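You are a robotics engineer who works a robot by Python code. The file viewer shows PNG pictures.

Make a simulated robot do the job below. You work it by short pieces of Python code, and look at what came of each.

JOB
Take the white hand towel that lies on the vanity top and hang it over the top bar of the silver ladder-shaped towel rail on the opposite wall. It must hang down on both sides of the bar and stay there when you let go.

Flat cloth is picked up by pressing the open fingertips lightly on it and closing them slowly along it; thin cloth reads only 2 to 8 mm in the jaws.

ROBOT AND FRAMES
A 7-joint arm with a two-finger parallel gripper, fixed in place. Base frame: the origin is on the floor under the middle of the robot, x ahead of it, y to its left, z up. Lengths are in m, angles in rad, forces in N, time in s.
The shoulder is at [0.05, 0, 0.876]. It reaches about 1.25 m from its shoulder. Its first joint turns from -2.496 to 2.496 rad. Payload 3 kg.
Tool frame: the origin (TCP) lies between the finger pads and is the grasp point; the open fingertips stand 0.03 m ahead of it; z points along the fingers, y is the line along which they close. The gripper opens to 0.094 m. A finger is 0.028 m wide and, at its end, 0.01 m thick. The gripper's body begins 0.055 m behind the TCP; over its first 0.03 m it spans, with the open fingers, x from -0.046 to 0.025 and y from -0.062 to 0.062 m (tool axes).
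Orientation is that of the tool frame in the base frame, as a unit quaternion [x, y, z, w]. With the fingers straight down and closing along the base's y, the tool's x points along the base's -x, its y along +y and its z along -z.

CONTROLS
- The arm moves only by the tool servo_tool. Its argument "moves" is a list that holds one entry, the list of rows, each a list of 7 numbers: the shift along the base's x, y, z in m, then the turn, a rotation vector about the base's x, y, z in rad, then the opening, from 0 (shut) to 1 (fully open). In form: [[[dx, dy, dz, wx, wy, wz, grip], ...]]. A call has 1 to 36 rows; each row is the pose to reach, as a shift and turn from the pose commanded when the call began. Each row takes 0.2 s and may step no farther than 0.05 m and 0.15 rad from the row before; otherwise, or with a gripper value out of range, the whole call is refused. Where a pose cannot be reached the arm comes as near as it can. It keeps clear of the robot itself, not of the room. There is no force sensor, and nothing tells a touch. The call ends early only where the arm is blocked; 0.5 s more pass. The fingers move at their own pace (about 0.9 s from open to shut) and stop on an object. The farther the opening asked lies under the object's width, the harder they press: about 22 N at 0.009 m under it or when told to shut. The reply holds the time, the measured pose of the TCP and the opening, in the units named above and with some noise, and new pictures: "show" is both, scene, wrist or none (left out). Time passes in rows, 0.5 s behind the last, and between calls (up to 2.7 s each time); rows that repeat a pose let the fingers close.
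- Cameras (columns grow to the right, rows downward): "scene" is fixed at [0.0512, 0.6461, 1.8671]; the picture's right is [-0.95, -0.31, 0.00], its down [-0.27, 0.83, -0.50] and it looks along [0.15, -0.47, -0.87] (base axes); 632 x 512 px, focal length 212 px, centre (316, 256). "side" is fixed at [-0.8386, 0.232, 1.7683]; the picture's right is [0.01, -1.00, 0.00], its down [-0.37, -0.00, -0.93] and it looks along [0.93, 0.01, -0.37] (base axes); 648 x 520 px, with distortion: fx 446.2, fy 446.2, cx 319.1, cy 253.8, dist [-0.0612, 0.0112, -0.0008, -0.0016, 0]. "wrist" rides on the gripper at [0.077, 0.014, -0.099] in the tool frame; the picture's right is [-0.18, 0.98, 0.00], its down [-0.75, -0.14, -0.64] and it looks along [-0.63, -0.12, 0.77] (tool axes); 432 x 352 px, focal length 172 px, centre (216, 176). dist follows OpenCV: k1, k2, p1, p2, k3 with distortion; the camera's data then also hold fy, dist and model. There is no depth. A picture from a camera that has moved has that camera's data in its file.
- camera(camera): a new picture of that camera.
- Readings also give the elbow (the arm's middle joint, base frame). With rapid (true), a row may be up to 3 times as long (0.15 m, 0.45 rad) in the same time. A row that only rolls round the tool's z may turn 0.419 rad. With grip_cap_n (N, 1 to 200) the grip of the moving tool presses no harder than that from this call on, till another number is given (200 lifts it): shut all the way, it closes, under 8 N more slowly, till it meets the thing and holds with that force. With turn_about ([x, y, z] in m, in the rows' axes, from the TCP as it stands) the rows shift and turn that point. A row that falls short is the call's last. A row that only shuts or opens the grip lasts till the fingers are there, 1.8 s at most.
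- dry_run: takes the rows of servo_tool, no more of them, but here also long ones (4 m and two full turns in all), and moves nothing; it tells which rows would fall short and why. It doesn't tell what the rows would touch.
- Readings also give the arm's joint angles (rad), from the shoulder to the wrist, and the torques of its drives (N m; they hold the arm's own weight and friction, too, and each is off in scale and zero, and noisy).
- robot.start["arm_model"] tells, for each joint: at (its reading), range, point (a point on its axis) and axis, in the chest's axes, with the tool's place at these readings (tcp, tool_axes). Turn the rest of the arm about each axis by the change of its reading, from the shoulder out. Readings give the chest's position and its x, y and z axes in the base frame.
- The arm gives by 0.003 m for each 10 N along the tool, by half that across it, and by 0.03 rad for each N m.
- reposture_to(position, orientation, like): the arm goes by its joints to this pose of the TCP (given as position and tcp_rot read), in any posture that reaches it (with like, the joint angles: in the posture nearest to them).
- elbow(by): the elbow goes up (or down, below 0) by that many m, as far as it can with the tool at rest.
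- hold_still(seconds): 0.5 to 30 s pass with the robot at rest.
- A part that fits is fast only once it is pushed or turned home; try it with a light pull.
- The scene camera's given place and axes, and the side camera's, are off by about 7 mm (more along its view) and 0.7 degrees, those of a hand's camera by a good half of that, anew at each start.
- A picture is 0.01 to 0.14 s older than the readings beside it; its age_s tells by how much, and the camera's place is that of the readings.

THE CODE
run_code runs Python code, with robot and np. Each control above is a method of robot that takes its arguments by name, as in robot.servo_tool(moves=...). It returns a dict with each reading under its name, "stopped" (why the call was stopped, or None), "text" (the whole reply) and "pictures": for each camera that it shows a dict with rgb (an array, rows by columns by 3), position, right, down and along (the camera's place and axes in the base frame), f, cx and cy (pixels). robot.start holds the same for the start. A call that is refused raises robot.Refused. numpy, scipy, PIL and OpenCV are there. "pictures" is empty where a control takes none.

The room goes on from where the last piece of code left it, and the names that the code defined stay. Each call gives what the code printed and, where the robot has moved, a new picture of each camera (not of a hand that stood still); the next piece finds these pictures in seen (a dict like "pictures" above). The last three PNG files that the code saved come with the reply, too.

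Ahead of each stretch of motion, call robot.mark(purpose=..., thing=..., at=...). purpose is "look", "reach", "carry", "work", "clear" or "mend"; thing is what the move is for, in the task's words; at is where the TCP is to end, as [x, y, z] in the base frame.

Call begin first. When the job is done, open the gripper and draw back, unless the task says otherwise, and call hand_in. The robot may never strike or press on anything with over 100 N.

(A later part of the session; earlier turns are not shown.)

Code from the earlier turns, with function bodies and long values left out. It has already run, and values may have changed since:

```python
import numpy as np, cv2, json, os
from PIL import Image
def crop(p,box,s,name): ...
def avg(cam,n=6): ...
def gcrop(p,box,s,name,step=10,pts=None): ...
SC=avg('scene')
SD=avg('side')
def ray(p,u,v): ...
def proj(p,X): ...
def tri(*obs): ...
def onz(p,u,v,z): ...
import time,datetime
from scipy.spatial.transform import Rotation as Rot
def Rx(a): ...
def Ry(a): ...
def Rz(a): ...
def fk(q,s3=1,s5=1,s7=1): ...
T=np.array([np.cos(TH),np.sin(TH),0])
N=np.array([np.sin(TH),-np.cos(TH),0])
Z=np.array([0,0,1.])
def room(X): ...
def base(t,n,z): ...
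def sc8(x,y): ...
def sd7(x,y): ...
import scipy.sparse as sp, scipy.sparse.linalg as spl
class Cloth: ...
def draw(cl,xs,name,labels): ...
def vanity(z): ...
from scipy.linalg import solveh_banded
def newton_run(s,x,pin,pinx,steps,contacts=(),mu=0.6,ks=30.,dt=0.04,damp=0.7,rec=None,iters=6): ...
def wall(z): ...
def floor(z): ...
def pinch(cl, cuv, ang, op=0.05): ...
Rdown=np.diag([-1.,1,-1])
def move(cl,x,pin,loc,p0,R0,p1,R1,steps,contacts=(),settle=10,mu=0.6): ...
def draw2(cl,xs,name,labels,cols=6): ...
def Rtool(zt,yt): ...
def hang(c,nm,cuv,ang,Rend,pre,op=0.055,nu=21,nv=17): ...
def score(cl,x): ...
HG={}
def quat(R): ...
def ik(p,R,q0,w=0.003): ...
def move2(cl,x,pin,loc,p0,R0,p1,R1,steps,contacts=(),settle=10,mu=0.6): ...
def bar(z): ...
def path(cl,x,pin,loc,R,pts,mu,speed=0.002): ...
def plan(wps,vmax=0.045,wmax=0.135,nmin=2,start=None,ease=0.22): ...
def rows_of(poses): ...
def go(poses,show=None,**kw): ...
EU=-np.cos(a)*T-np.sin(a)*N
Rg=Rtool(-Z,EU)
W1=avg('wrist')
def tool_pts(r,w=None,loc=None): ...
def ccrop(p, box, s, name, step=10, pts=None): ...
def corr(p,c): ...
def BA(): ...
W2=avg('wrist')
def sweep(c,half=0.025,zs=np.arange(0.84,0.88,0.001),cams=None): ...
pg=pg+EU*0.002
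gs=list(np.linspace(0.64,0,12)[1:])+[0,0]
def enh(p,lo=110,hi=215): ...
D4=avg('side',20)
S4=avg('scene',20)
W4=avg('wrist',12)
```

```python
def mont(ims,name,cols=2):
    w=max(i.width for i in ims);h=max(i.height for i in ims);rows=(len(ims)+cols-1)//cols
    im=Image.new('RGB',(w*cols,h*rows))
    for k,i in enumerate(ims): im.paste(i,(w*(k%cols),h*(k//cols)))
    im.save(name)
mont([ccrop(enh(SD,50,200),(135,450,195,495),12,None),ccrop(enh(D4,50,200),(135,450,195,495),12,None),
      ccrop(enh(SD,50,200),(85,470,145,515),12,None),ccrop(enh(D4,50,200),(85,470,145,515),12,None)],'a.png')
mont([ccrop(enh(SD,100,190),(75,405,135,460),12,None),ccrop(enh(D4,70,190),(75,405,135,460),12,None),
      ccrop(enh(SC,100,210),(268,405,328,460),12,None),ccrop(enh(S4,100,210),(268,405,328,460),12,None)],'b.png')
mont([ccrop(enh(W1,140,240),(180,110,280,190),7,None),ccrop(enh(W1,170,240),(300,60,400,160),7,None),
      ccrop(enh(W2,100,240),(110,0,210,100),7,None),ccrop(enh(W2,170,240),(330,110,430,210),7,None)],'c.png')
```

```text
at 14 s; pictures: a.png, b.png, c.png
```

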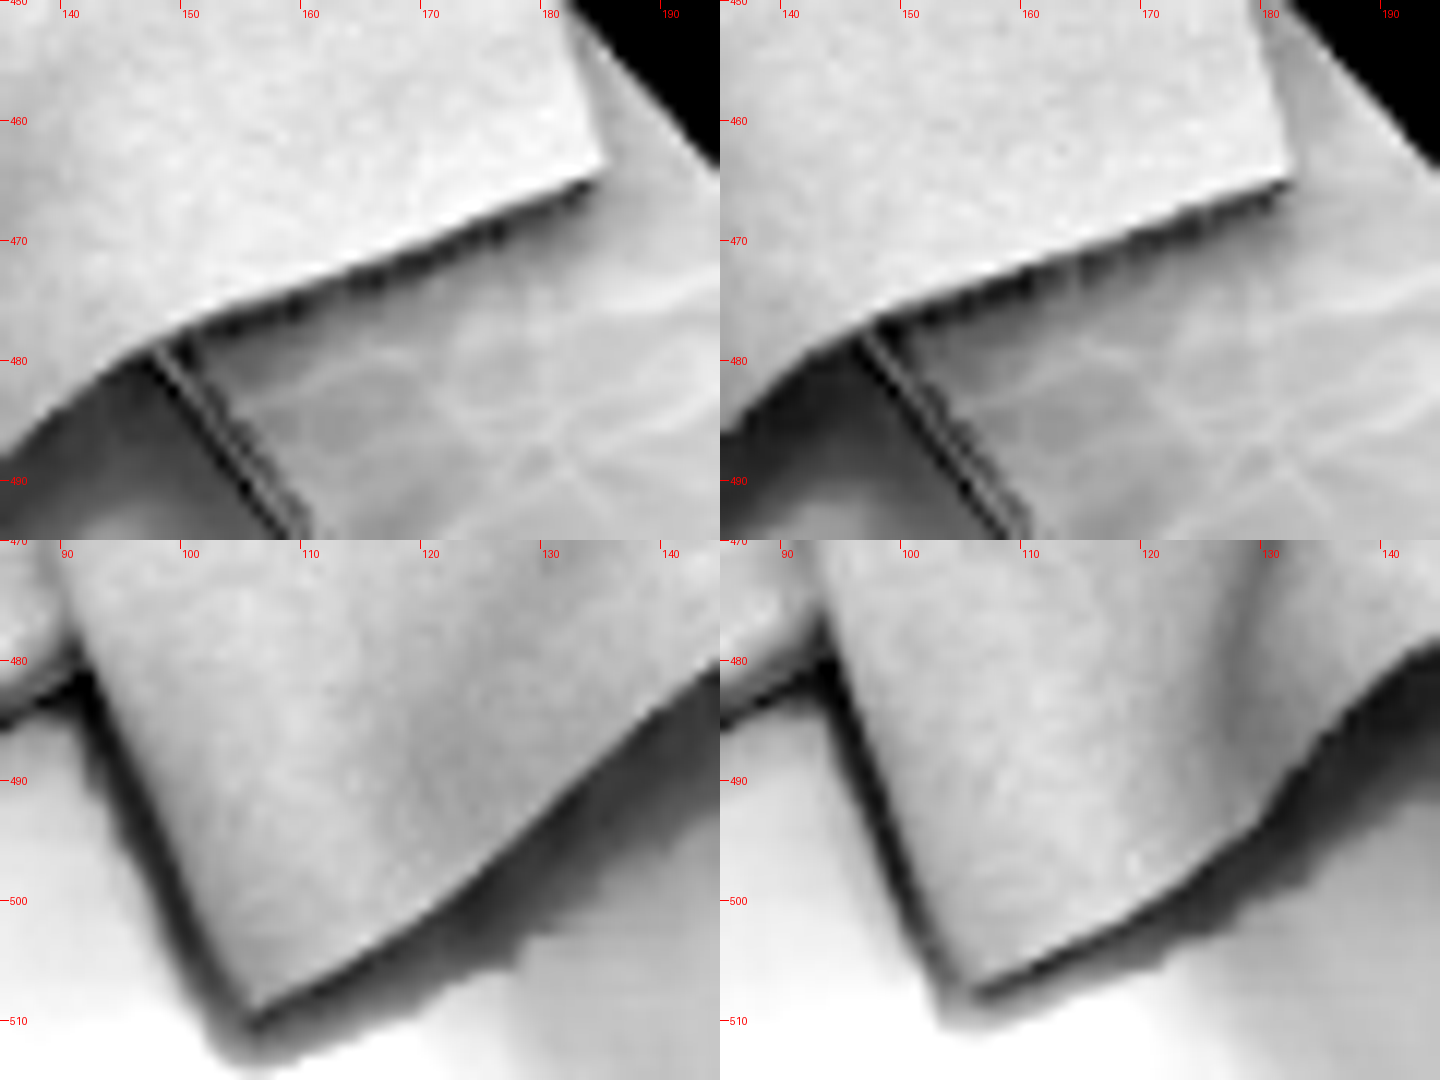

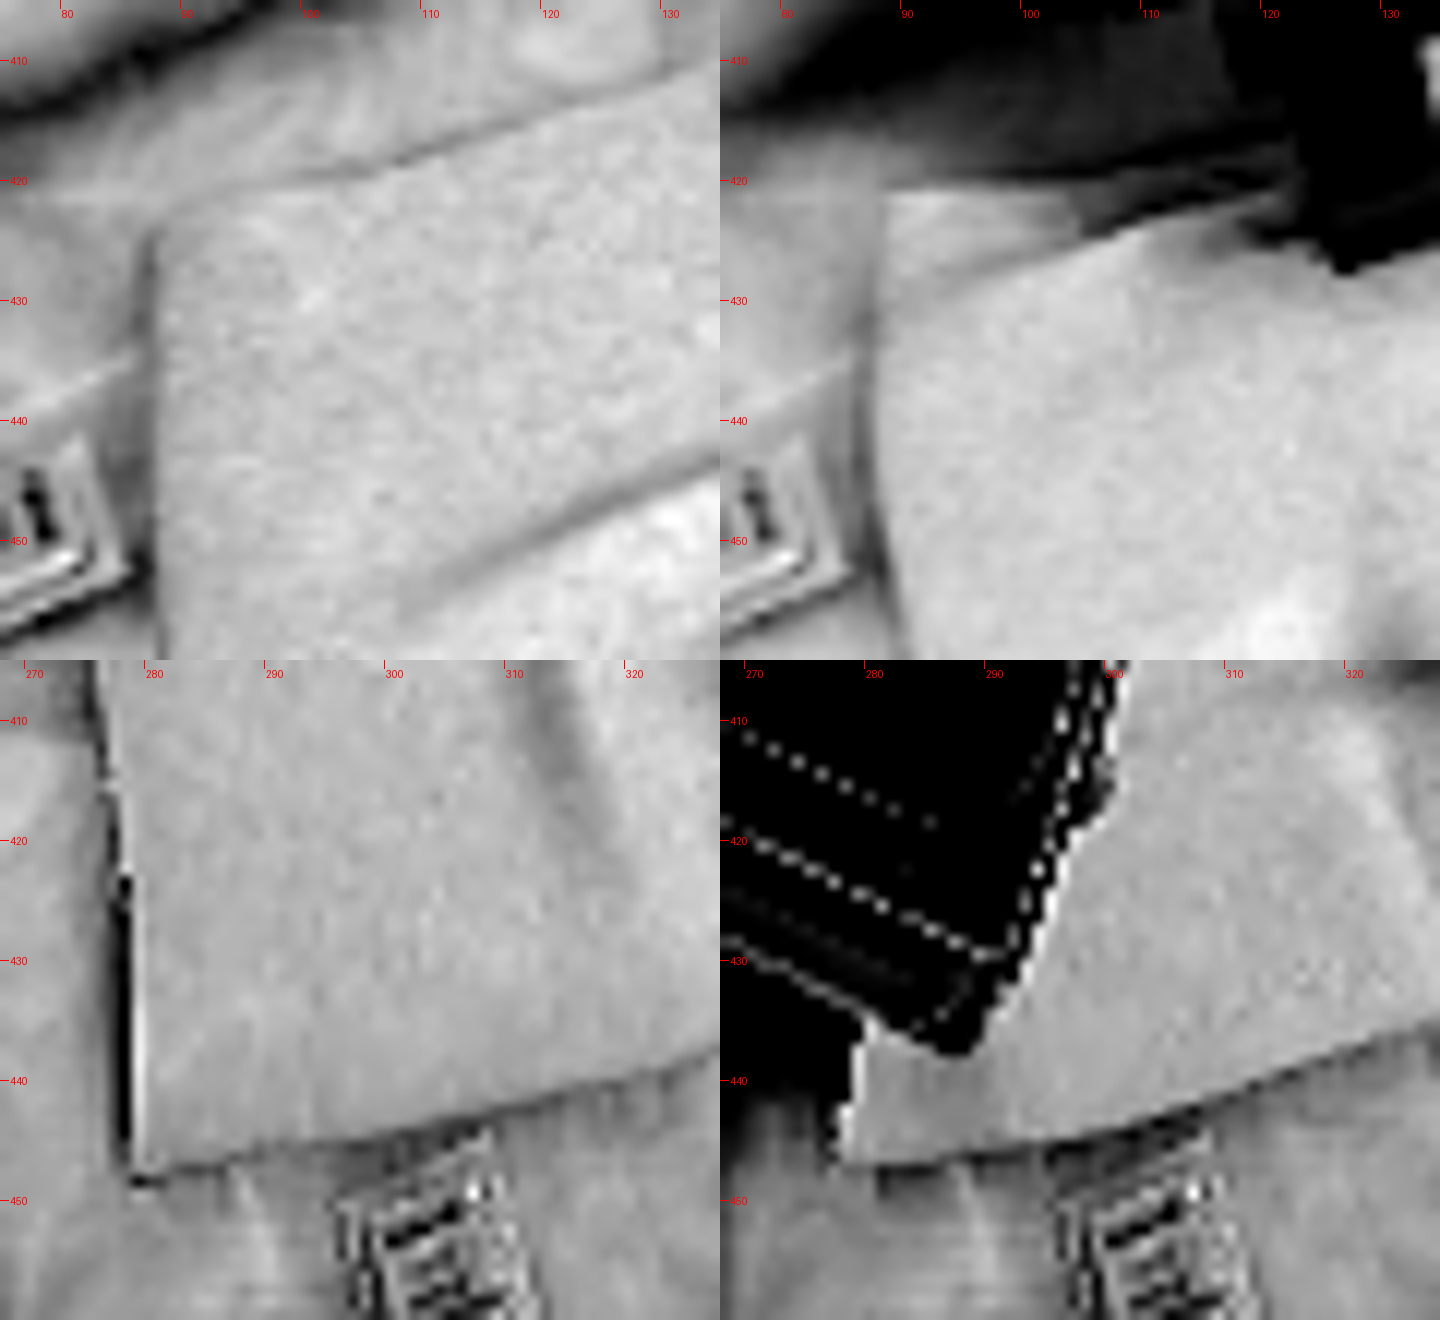

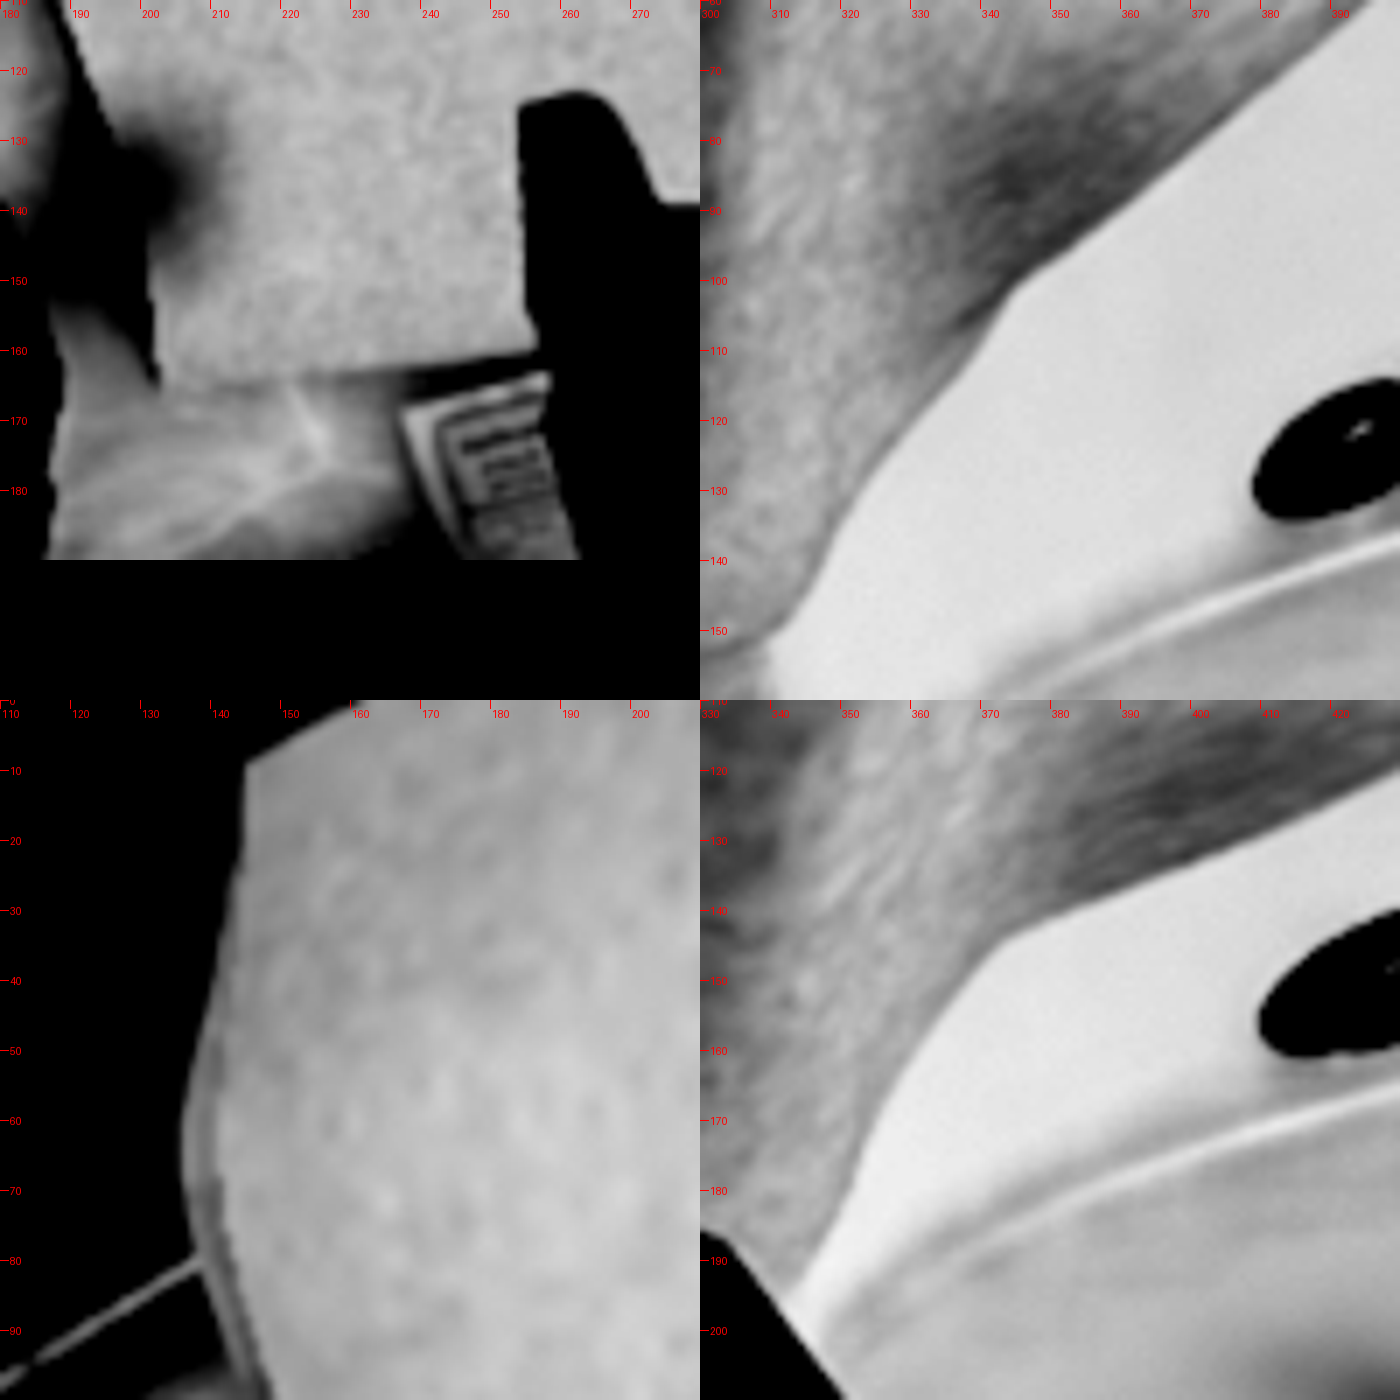

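```python
p5=pg+EU*0.025+Z*0.975
robot.mark(purpose='carry',thing='white hand towel',at=[float(v) for v in p5])
r5=go(plan([(p5,Rg,0)],vmax=0.02))
D5=avg('side',10);W5=avg('wrist');S5=avg('scene',10)
ccrop(W5,(0,0,432,260),3,'a.png',20)
ccrop(D5,(50,350,210,520),7,'b.png',10)
ccrop(S5,(255,345,365,465),9,'c.png',10)
```

```text
stopped None t 15.2 room [ 0.6092 -0.467   0.9739] err [ 0.0003 -0.0003 -0.0011] rot err [-0.002  -0.0035  0.0005] w 0.0048
  q [-1.168, 0.319, -0.236, 0.157, 0.262, 0.503, -0.538] tau [-0.97, -34.4, 4.09, -2.64, -0.23, -0.46, 0.22] elbow [ 0.4198 -0.2903  1.2953]
at 16 s; pictures: scene, wrist, side, a.png, b.png, c.png
```

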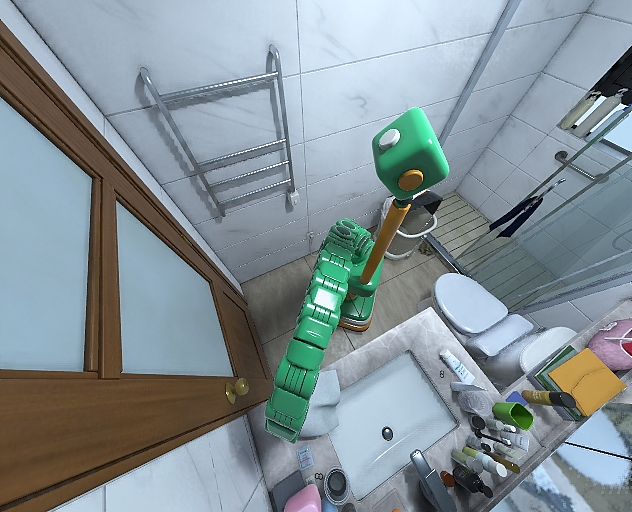

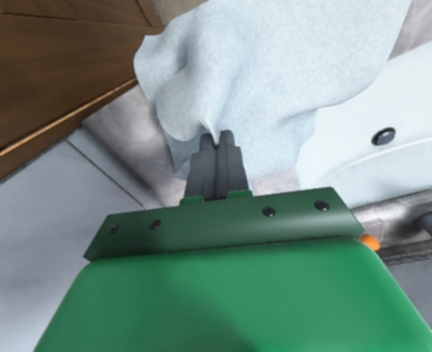

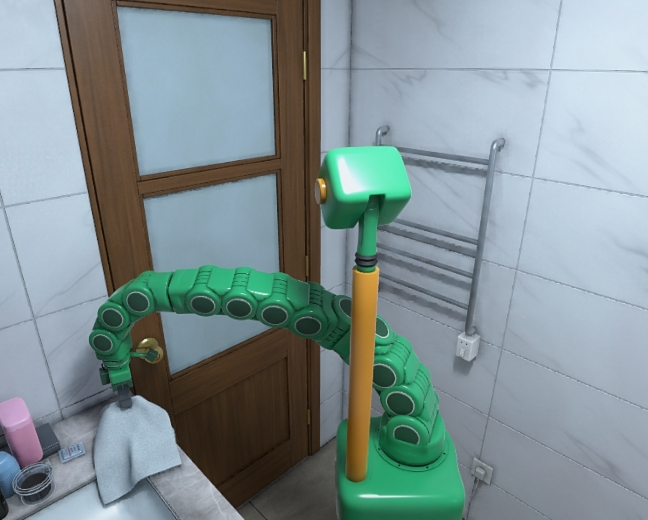

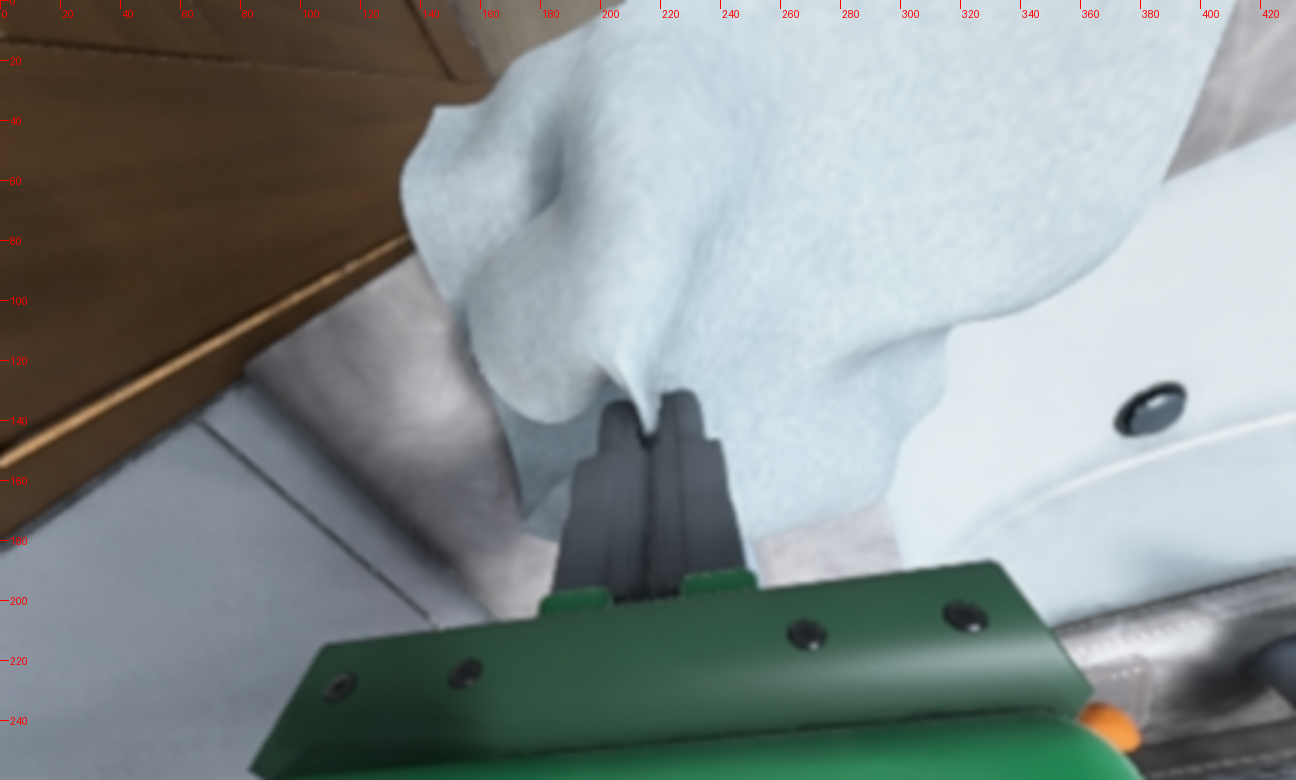

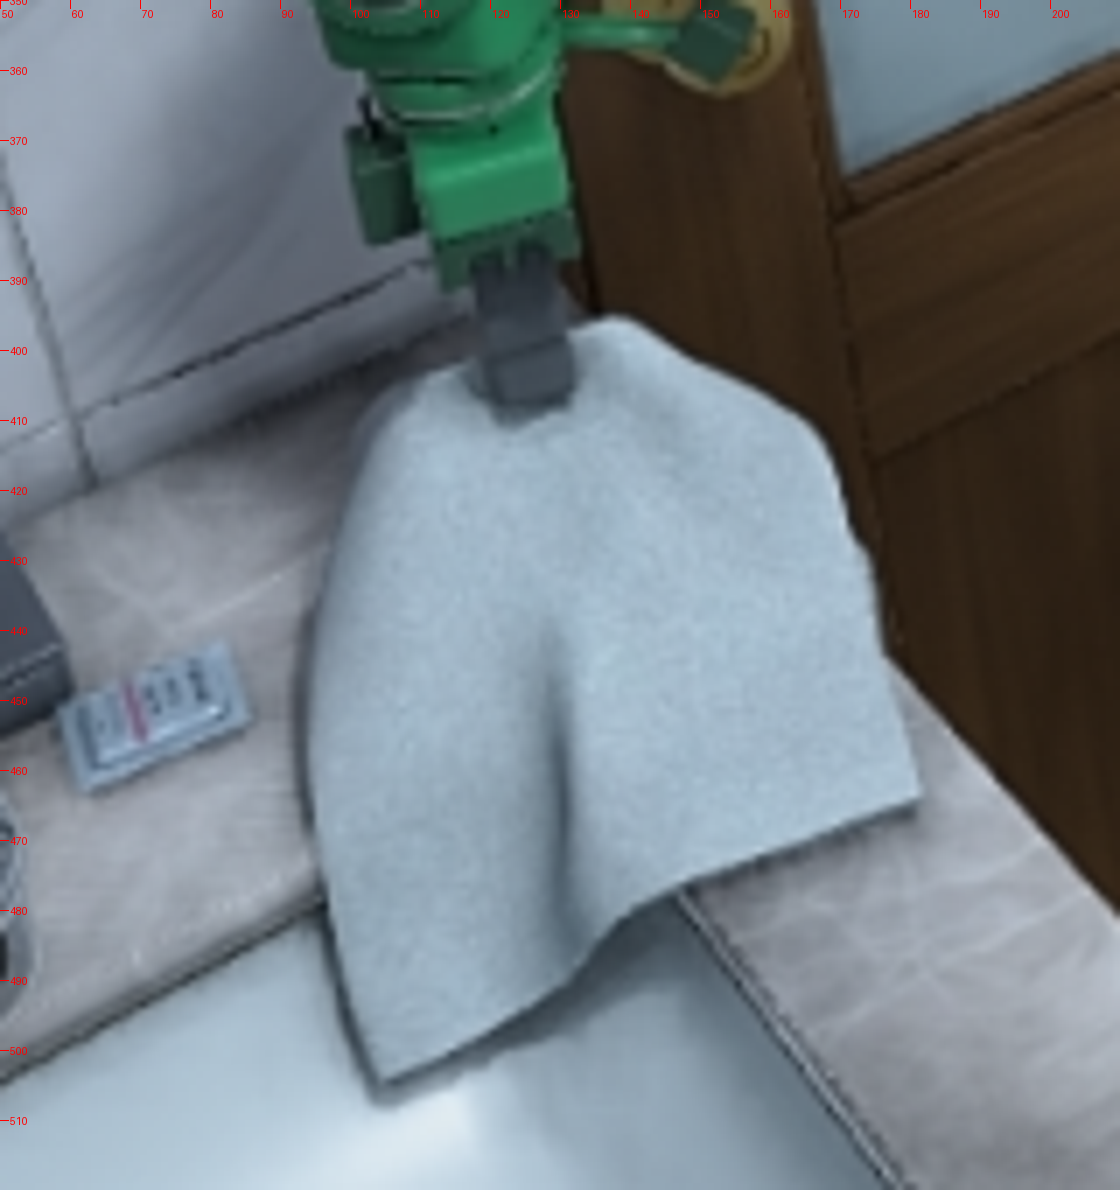

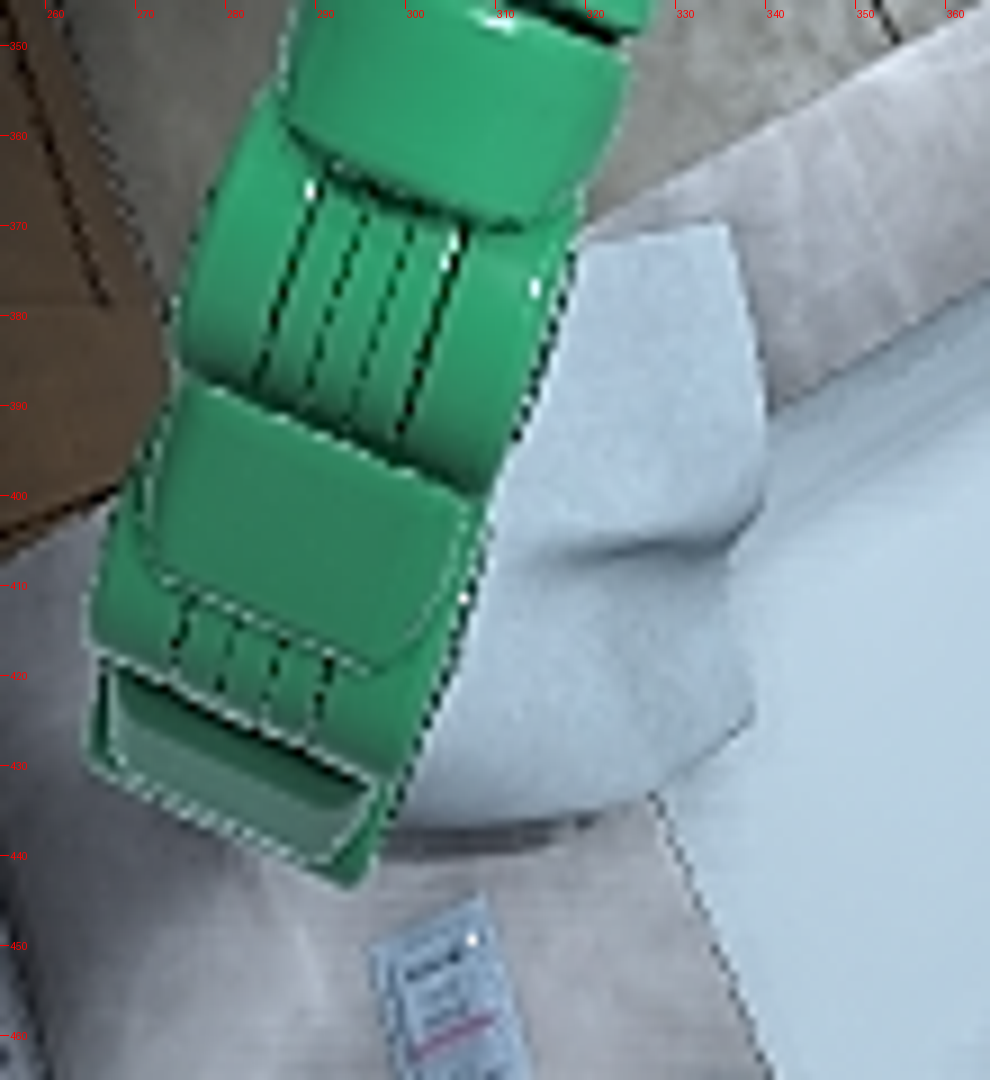

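```python
W5=avg('wrist',16)
ccrop(enh(W5,150,235),(120,0,260,140),9,'a.png',10)
ccrop(enh(W5,80,200),(130,80,240,200),9,'b.png',10)
```

```text
at 16 s; pictures: a.png, b.png
```

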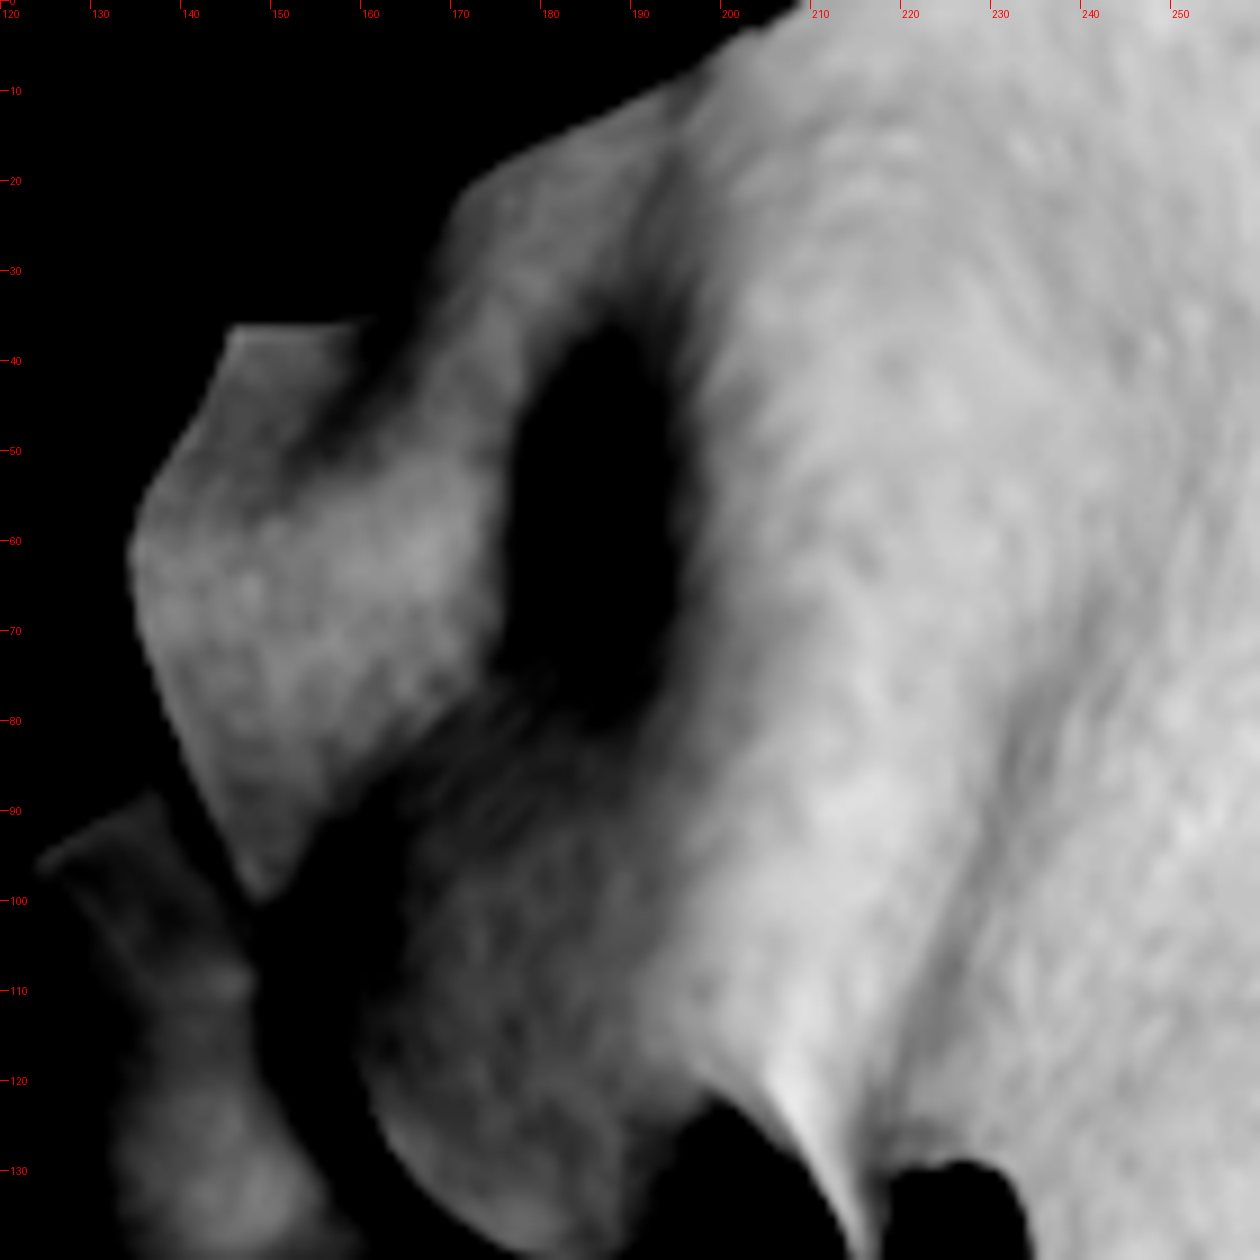

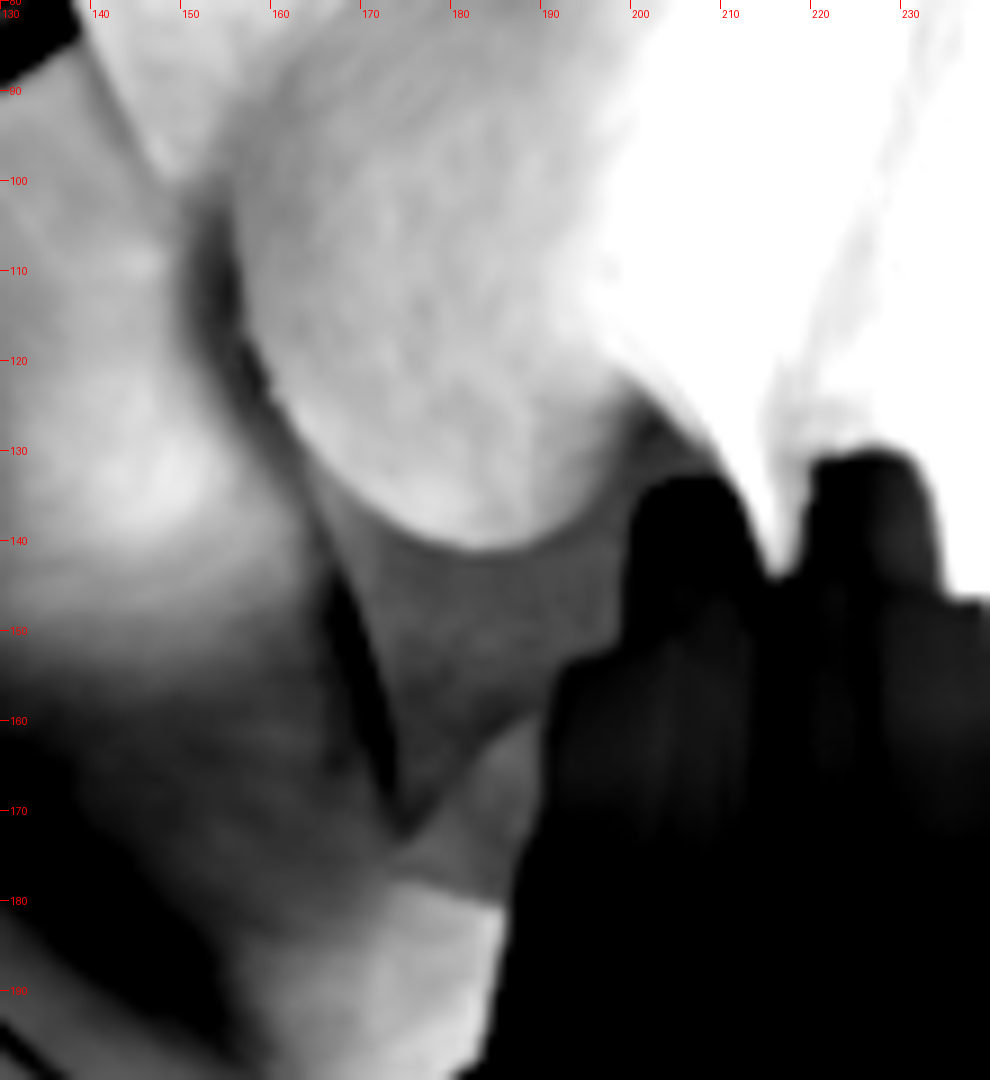

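```python
import inspect
src_ok=True
def newton_run(s,x,pin,pinx,steps,contacts=(),mu=0.6,ks=10.,dt=0.04,damp=0.7,rec=None,iters=6,kc=15.):
    n=s.n;M=s.m/9.81/dt**2;v=np.zeros_like(x);ev=1e-4
    Q3=sp.kron(s.Q,sp.eye(3)).tocoo();E=s.E;ar=np.arange(3)
    def blk(i,j): return (3*i[:,None,None]+ar[None,:,None]+0*ar[None,None,:]).ravel(),(3*j[:,None,None]+ar[None,None,:]+0*ar[None,:,None]).ravel()
    ii=np.arange(n)
    rc=[blk(E[:,0],E[:,0]),blk(E[:,1],E[:,1]),blk(E[:,0],E[:,1]),blk(E[:,1],E[:,0]),blk(ii,ii),(Q3.row,Q3.col)]
    r=np.concatenate([a for a,b in rc]);c=np.concatenate([b for a,b in rc]);low=r>=c;bw=(r-c).max()+1
    lin=((r-c)*3*n+c)[low];I=np.eye(3);mg=0.002;k2=kc/mg
    for k in range(steps):
        W=np.zeros(n);px=np.zeros_like(x)
        if len(pin): W[pin]=200;px[pin]=pinx((k+1)/steps) if callable(pinx) else pinx
        y=x+damp*v;y[:,2]-=9.81*dt*dt;fr=[]
        for f in contacts:
            d,nr=f(x);lam=np.minimum(0.5*k2*np.maximum(-d,0)**2,0.01)*mu;fr.append((lam,I-nr[:,:,None]*nr[:,None,:]))
        def eg(z,hess=False):
            d=s.D@z;l=np.linalg.norm(d,axis=1);Qz=s.Q@z
            e=0.5*np.sum(M[:,None]*(z-y)**2)+0.5*ks*np.sum((l-s.l0)**2)+0.5*np.sum(z*Qz)+0.5*np.sum(W[:,None]*(z-px)**2)
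            g=M[:,None]*(z-y)+ks*s.D.T@(d*(1-s.l0/l)[:,None])+Qz+W[:,None]*(z-px);Hd=(M+W)[:,None,None]*I
            for f,(lam,P) in zip(contacts,fr):
                dd,nr=f(z);p=np.maximum(-dd,0);e+=k2/6*np.sum(p**3);g=g-0.5*k2*(p*p)[:,None]*nr
                u=np.einsum('nij,nj->ni',P,z-x);un=np.sqrt(np.sum(u*u,1)+ev**2);e+=np.sum(lam*un);g=g+(lam/un)[:,None]*u
                if hess: Hd=Hd+(k2*p)[:,None,None]*(I-P)+(lam/un)[:,None,None]*P
            if not hess: return e
            u=d/l[:,None];uu=u[:,:,None]*u[:,None,:];He=ks*(uu+np.maximum(1-s.l0/l,0)[:,None,None]*(I-uu))
            val=np.concatenate([He.ravel(),He.ravel(),-He.ravel(),-He.ravel(),Hd.ravel(),Q3.data])[low]
            return e,g,np.bincount(lin,val,bw*3*n).reshape(bw,3*n)
        z=x+damp*v
        for it in range(iters):
            e,g,ab=eg(z,True);dz=-solveh_banded(ab,g.ravel(),lower=True,check_finite=False).reshape(-1,3);st=1
            while st>0.01 and eg(z+st*dz)>e: st*=0.5
            z=z+st*dz
            if abs(dz).max()<3e-5: break
        v=z-x;x=z
    return x
def move2(cl,x,pin,loc,p0,R0,p1,R1,steps,contacts=(),settle=10,mu=0.6):
    rv=Rot.from_matrix(R1@R0.T).as_rotvec()
    def f(u):
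        u=min(1,u*(steps+settle)/steps);u=u*u*(3-2*u)
        return p0+(p1-p0)*u+loc@(Rot.from_rotvec(rv*u).as_matrix()@R0).T
    return newton_run(cl,x,pin,f,steps+settle,contacts=contacts,mu=mu,dt=0.015,damp=0.85,iters=6,kc=2.)
def hang2(c,cuv,ang,Rend,pre,op=0.058):
    cl=Cloth(Lu=0.44,Lv=0.28,c=c,nu=31,nv=20)
    x,pin,loc=pinch(cl,np.array(cuv),ang,op=op)
    x=x@Rz(pre).T;R0=Rz(pre)@Rdown;p1=np.array([0,-0.06,0.45])
    x=move(cl,x,pin,loc,np.zeros(3),R0,p1,R0,25,contacts=[floor],mu=0.2)
    x=move(cl,x,pin,loc,p1,R0,p1,Rend,25,settle=30)
    return cl,x-p1,pin,loc,Rend
def path(cl,x,pin,loc,R,pts,mu,speed=0.0025):
    pts=[np.array(p,float) for p in pts];x=x+pts[0];out=[]
    for a,b in zip(pts[:-1],pts[1:]):
        x=move2(cl,x,pin,loc,a,R,b,R,int(np.linalg.norm(b-a)/speed)+3,contacts=[wall,bar],settle=15,mu=mu);out.append(x)
    x=newton_run(cl,x,[],None,70,contacts=[wall,bar],mu=mu,dt=0.012,damp=0.85,iters=6,kc=2.);out.append(x)
    return out
for t in (0.3,0.376):
  for z in (1.86,1.90,1.94):
    for el in (0.3,0.5,0.7):
      for yaw in (0,0.3):
        R=Rtool((N*np.cos(yaw)+T*np.sin(yaw))*np.cos(el)+Z*np.sin(el),-Z);tip=base(t,0.577,z)
        q,e1,e2=ik(tip-0.03*R[:,2],R,np.array([0.2,0.15,0,0.05,0,0.2,-1.3]),w=0.0003)
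        if e1<0.002: print(t,z,el,yaw,q);
t0=time.time();xs=[];lab=[];el=0.55
Rend=Rtool([0,np.cos(el),np.sin(el)],[0,0,-1])
for c in (0.016,):
    for nm,cuv,ang in [('now',[0.11,-0.09],np.pi/2),('short edge',[0.048,0],0)]:
        HG[c,nm]=cl,x,pin,loc,R=hang2(c,cuv,ang,Rend,np.pi);H=-x[:,2].min()
        o=path(cl,x,pin,loc,R,[(0,-0.12,H+0.03),(0,-0.015,H+0.03),(0,-0.015,0.14),(0,-0.15,0.06),(0,-0.13,-0.08)],0.6)
        print(c,nm,round(H,3),[score(cl,k) for k in o]);xs+=[x+[0,-0.12,H-0.05],o[0]-[0,0,0.08],o[1],o[-2],o[-1]];lab+=[f'{nm} {c}']*5
draw2(cl,xs,'a.png',lab,5);print(time.time()-t0)
```

```text
0.3 1.86 0.3 0 [ 0.528   0.0994 -0.1655  0.0502 -0.5299  0.3104 -1.0141]
0.3 1.86 0.3 0.3 [ 0.4198  0.0551 -0.0664  0.1302 -0.2064  0.2016 -1.2986]
0.3 1.86 0.5 0 [ 0.8931  0.0237 -0.2759  0.1382 -0.4223  0.1688 -0.6762]
0.3 1.86 0.5 0.3 [ 0.6486  0.016  -0.1485  0.2107 -0.0746  0.0524 -1.1641]
0.3 1.86 0.7 0 [ 1.4925 -0.0834 -0.4092  0.1551 -0.0509  0.0614 -0.3606]
0.3 1.86 0.7 0.3 [ 0.7667  0.0017 -0.216   0.2549  0.3657 -0.0704 -1.422 ]
0.3 1.9 0.5 0 [ 0.6628  0.1037 -0.1973  0.0461 -0.5905  0.2446 -0.877 ]
0.3 1.9 0.5 0.3 [ 0.531   0.062  -0.0981  0.1331 -0.2266  0.121  -1.1822]
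0.3 1.9 0.7 0 [ 1.1353  0.0335 -0.3248  0.0906 -0.5617  0.1416 -0.3851]
0.3 1.9 0.7 0.3 [-0.0644  0.0432  0.1068  0.2054 -2.2631  0.1029  0.2096]
0.3 1.94 0.7 0 [ 0.577   0.2072 -0.1711 -0.0832 -0.7523  0.2512 -1.0139]
0.3 1.94 0.7 0.3 [ 0.7593  0.0877 -0.1649  0.0916 -0.3005  0.0726 -0.9134]
0.376 1.86 0.3 0.3 [ 0.3625  0.1135 -0.1064  0.0524 -0.3417  0.2596 -1.183 ]
0.376 1.86 0.5 0 [ 0.6833  0.1164 -0.2715  0.0362 -0.6844  0.2715 -0.7133]
0.376 1.86 0.5 0.3 [ 0.7231  0.0505 -0.2273  0.1411 -0.2366  0.1086 -0.8739]
0.376 1.86 0.7 0 [ 1.107   0.0496 -0.3883  0.0597 -0.6708  0.1972 -0.2743]
0.376 1.86 0.7 0.3 [ 1.4198 -0.0489 -0.4035  0.1324  0.3374  0.0146 -0.666 ]
0.376 1.9 0.5 0.3 [ 0.4672  0.1252 -0.1358  0.045  -0.4107  0.1915 -1.0496]
0.376 1.9 0.7 0 [ 0.5959  0.2195 -0.2452 -0.0798 -0.9241  0.2714 -0.8349]
0.376 1.9 0.7 0.3 [ 1.0405  0.0724 -0.3077  0.0627 -0.4001  0.0971 -0.4825]
0.376 1.94 0.7 0.3 [ 0.3063  0.2038 -0.0814 -0.0473 -0.6021  0.1766 -1.1061]
0.016 now 0.399 [(0.84, 0.427), (0.87, 0.139), (0.21, 0.059), (0.0, -0.081), (0.01, -0.695)]
0.016 short edge 0.406 [(0.76, 0.439), (0.66, 0.145), (0.33, 0.068), (0.37, 0.028), (0.45, 0.024)]
31.524972200393677
at 16 s; pictures: a.png
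```

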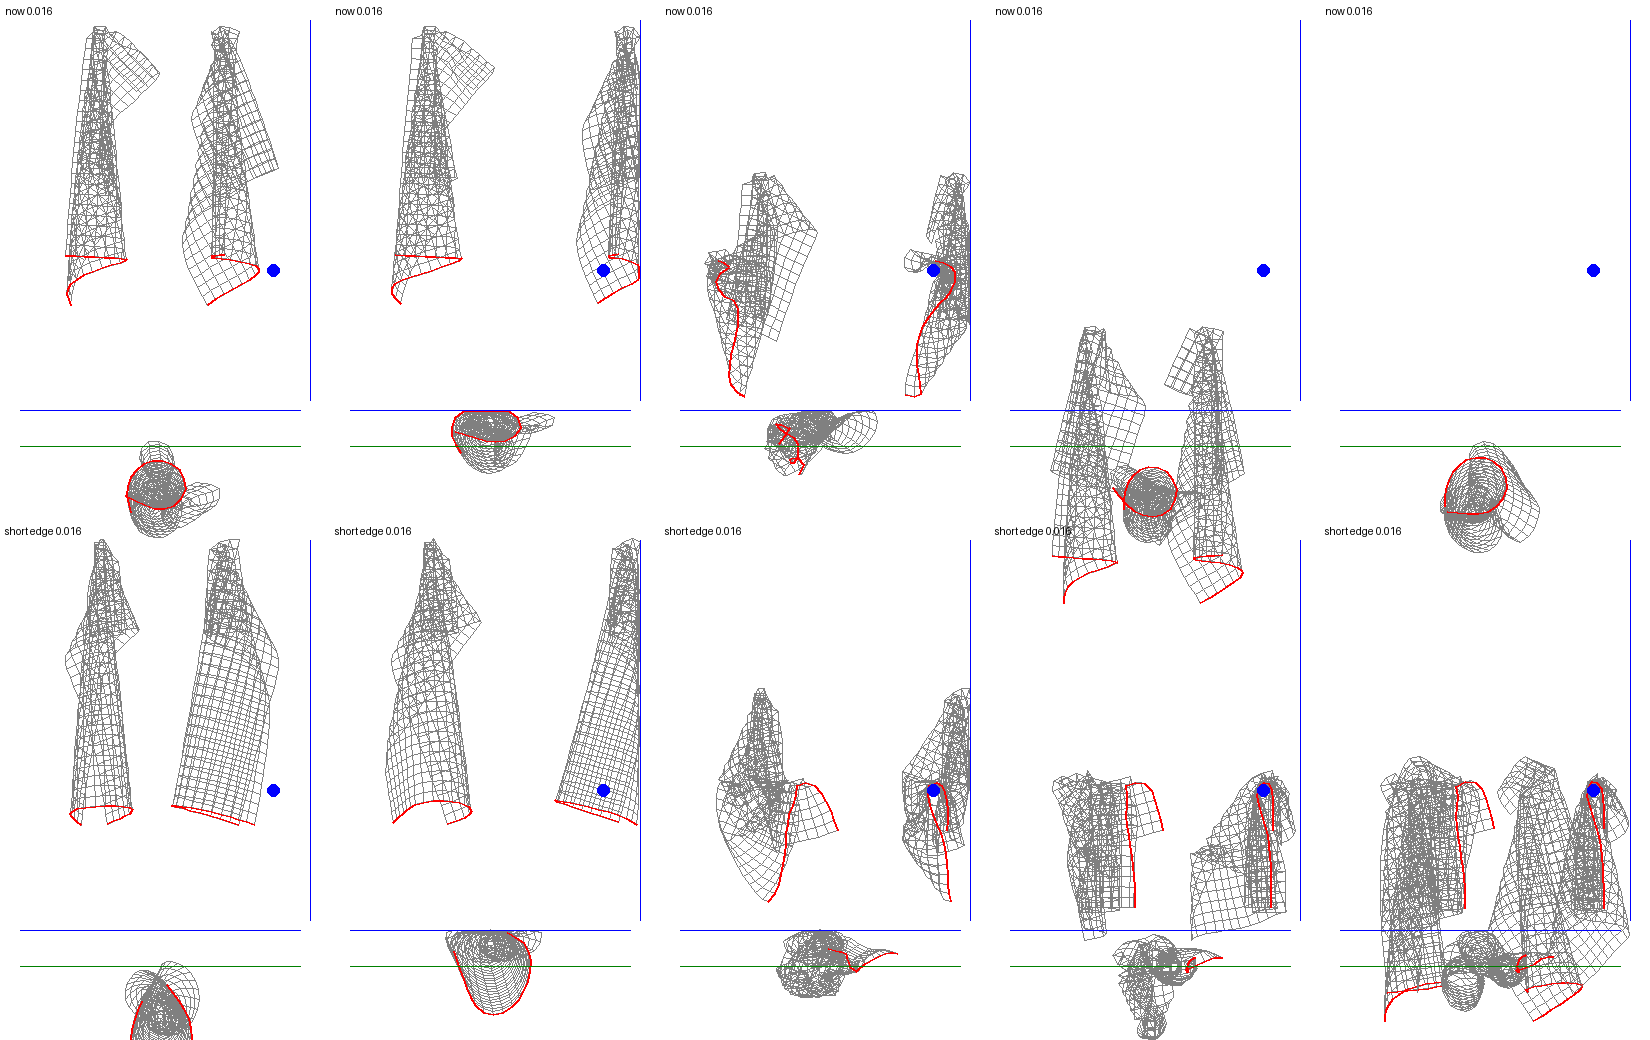

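```python
qn=np.array(r5['joint angles'])
def Rhand(yaw,el,roll=0):
    R=Rtool((N*np.cos(yaw)+T*np.sin(yaw))*np.cos(el)+Z*np.sin(el),-Z);return R@Rz(roll)
Rw=Rhand(0.25,0.6)
qw,e1,e2=ik(base(0.34,0.577,1.92)-0.03*Rw[:,2],Rw,np.array([0.4,0.1,-0.1,0.07,-0.2,0.15,-1.3]),w=0.0003);print(qw,e1,e2)
qm=np.array([-0.55,0.03,-0.12,0.17,0.0,0.17,-1.35]);pm,Rm,_=fk(qm);print(room(pm),room(Rm.T))
for u in (0.25,0.5,0.75):
    p,R,_=fk(qn+(qm-qn)*u);print(u,room(p),room(R[:,2]))
R1=fk(qn+(qm-qn)*0.18)[1];R2=fk(qn+(qm-qn)*0.42)[1];R3=fk(qn+(qm-qn)*0.72)[1]
pm=base(0.585,0.05,1.82)
wps=[(base(0.585,-0.448,1.14),R1,0),(base(0.575,-0.395,1.35),R2,0),(base(0.585,-0.22,1.62),R3,0),(pm,Rm,0)]
poses=plan(wps,vmax=0.042,wmax=0.13,ease=0.18);print(len(poses))
q=qn
for p,R,g in poses[::3]+[poses[-1]]:
    q,e1,e2=ik(p,R,q);pts=room(fk(q)[2]);print(room(p),room(R[:,2]),q,round(e1,4),'max t',round(pts[:,0].max(),3))
print(robot.dry_run(moves=[rows_of(poses)])['text'])
```

```text
[ 0.6348  0.1085 -0.1681  0.0597 -0.431   0.15   -0.9165] 3.84912619167164e-08 2.0048974199532177e-07
[0.6163 0.0215 1.8229] [[-0.1556  0.9874  0.027 ]
 [ 0.2688  0.0686 -0.9607]
 [ 0.9505  0.1423  0.2761]]
0.25 [ 0.7471 -0.3685  1.1642] [ 0.4235 -0.1415 -0.8948]
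0.5 [ 0.8046 -0.2295  1.3852] [ 0.79   -0.1272 -0.5998]
0.75 [ 0.7605 -0.0856  1.6146] [ 0.9838 -0.0009 -0.1795]
31
[ 0.6083 -0.4663  0.9786] [ 0.0068 -0.0026 -1.    ] [-1.162   0.3132 -0.2408  0.1636  0.275   0.4959 -0.5426] 0.0 max t 0.608
[ 0.5996 -0.4611  1.0329] [ 0.1074 -0.0437 -0.9933] [-1.1497  0.2631 -0.262   0.1946  0.322   0.4657 -0.5653] 0.0 max t 0.6
[ 0.5844 -0.4471  1.1458] [ 0.3157 -0.1201 -0.9412] [-1.1532  0.1773 -0.2781  0.2368  0.3632  0.4197 -0.6079] 0.0 max t 0.584
[ 0.5762 -0.4221  1.2662] [ 0.5435 -0.1526 -0.8254] [-1.1394  0.1096 -0.2908  0.251   0.3254  0.389  -0.6303] 0.0 max t 0.576
[ 0.5753 -0.3816  1.3825] [ 0.7358 -0.1408 -0.6624] [-1.0913  0.0614 -0.2949  0.2471  0.2457  0.3674 -0.6679] 0.0 max t 0.575
[ 0.579  -0.3235  1.491 ] [ 0.8702 -0.1011 -0.4823] [-1.0167  0.0285 -0.2797  0.2368  0.1558  0.3465 -0.7457] 0.0 max t 0.579
[ 0.5837 -0.2491  1.5891] [ 0.9537 -0.0423 -0.2976] [-0.9286  0.0065 -0.2471  0.2283  0.0661  0.3171 -0.8592] 0.0 max t 0.584
[ 0.5864 -0.1602  1.6743] [ 0.9934  0.0274 -0.1114] [-0.8372 -0.008  -0.2004  0.2268 -0.0205  0.2725 -0.9976] 0.0 max t 0.586
[ 0.5864 -0.0613  1.7479] [0.9928 0.0934 0.0753] [-0.7509 -0.0127 -0.1393  0.2273 -0.1037  0.2144 -1.1514] 0.0 max t 0.586
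[0.5854 0.022  1.8023] [0.965 0.133 0.226] [-0.6999 -0.0038 -0.0772  0.2184 -0.164   0.1651 -1.2924] 0.0 max t 0.585
[0.585 0.05  1.82 ] [0.9505 0.1423 0.2761] [-0.6924  0.0027 -0.0532  0.2115 -0.1808  0.1499 -1.3474] 0.0 max t 0.585
[0.585 0.05  1.82 ] [0.9505 0.1423 0.2761] [-0.6924  0.0027 -0.0532  0.2115 -0.1808  0.1499 -1.3474] 0.0 max t 0.585
every row is in reach
at 16 s; pictures: scene, wrist, side
```

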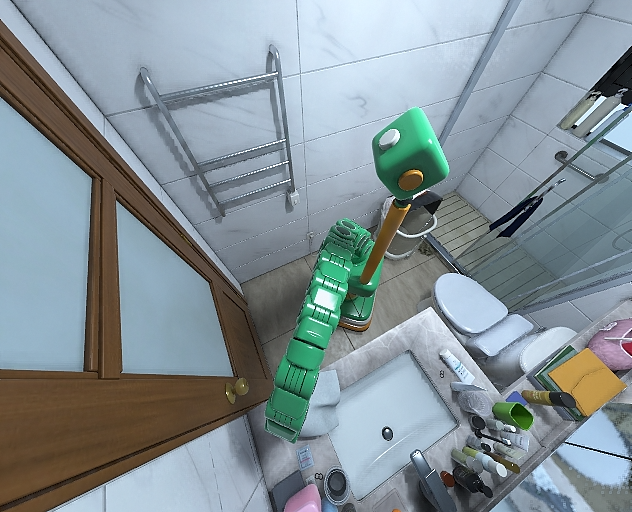

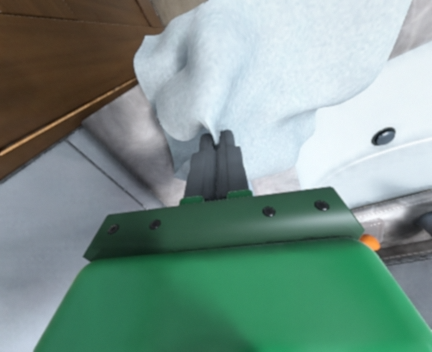

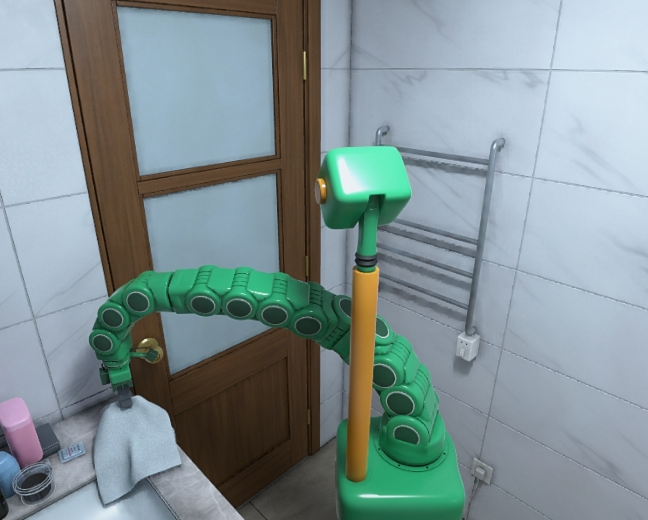

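```python
p6=base(0.575,-0.395,1.35)
poses=plan([(base(0.585,-0.448,1.14),R1,0),(p6,R2,0)],vmax=0.036,wmax=0.12,ease=0.2)
robot.mark(purpose='carry',thing='white hand towel',at=[float(v) for v in p6])
r6=go(poses)
D6=avg('side');W6=avg('wrist');S6=avg('scene')
ccrop(D6,(40,230,240,500),4,'a.png',20)
ccrop(S6,(220,330,380,490),6,'b.png',10)
```

```text
stopped None t 20.9 room [ 0.5767 -0.3947  1.3494] err [ 0.0017  0.0003 -0.0006] rot err [-0.0041 -0.0015  0.0015] w 0.0052
  q [0.07, 0.131, -0.555, -0.19, 0.862, 0.581, -0.23] tau [-1.95, -0.37, 18.41, -0.07, -2.19, -0.78, 0.2] elbow [ 0.315  -0.1269  1.4216]
at 23 s; pictures: scene, wrist, side, a.png, b.png
```

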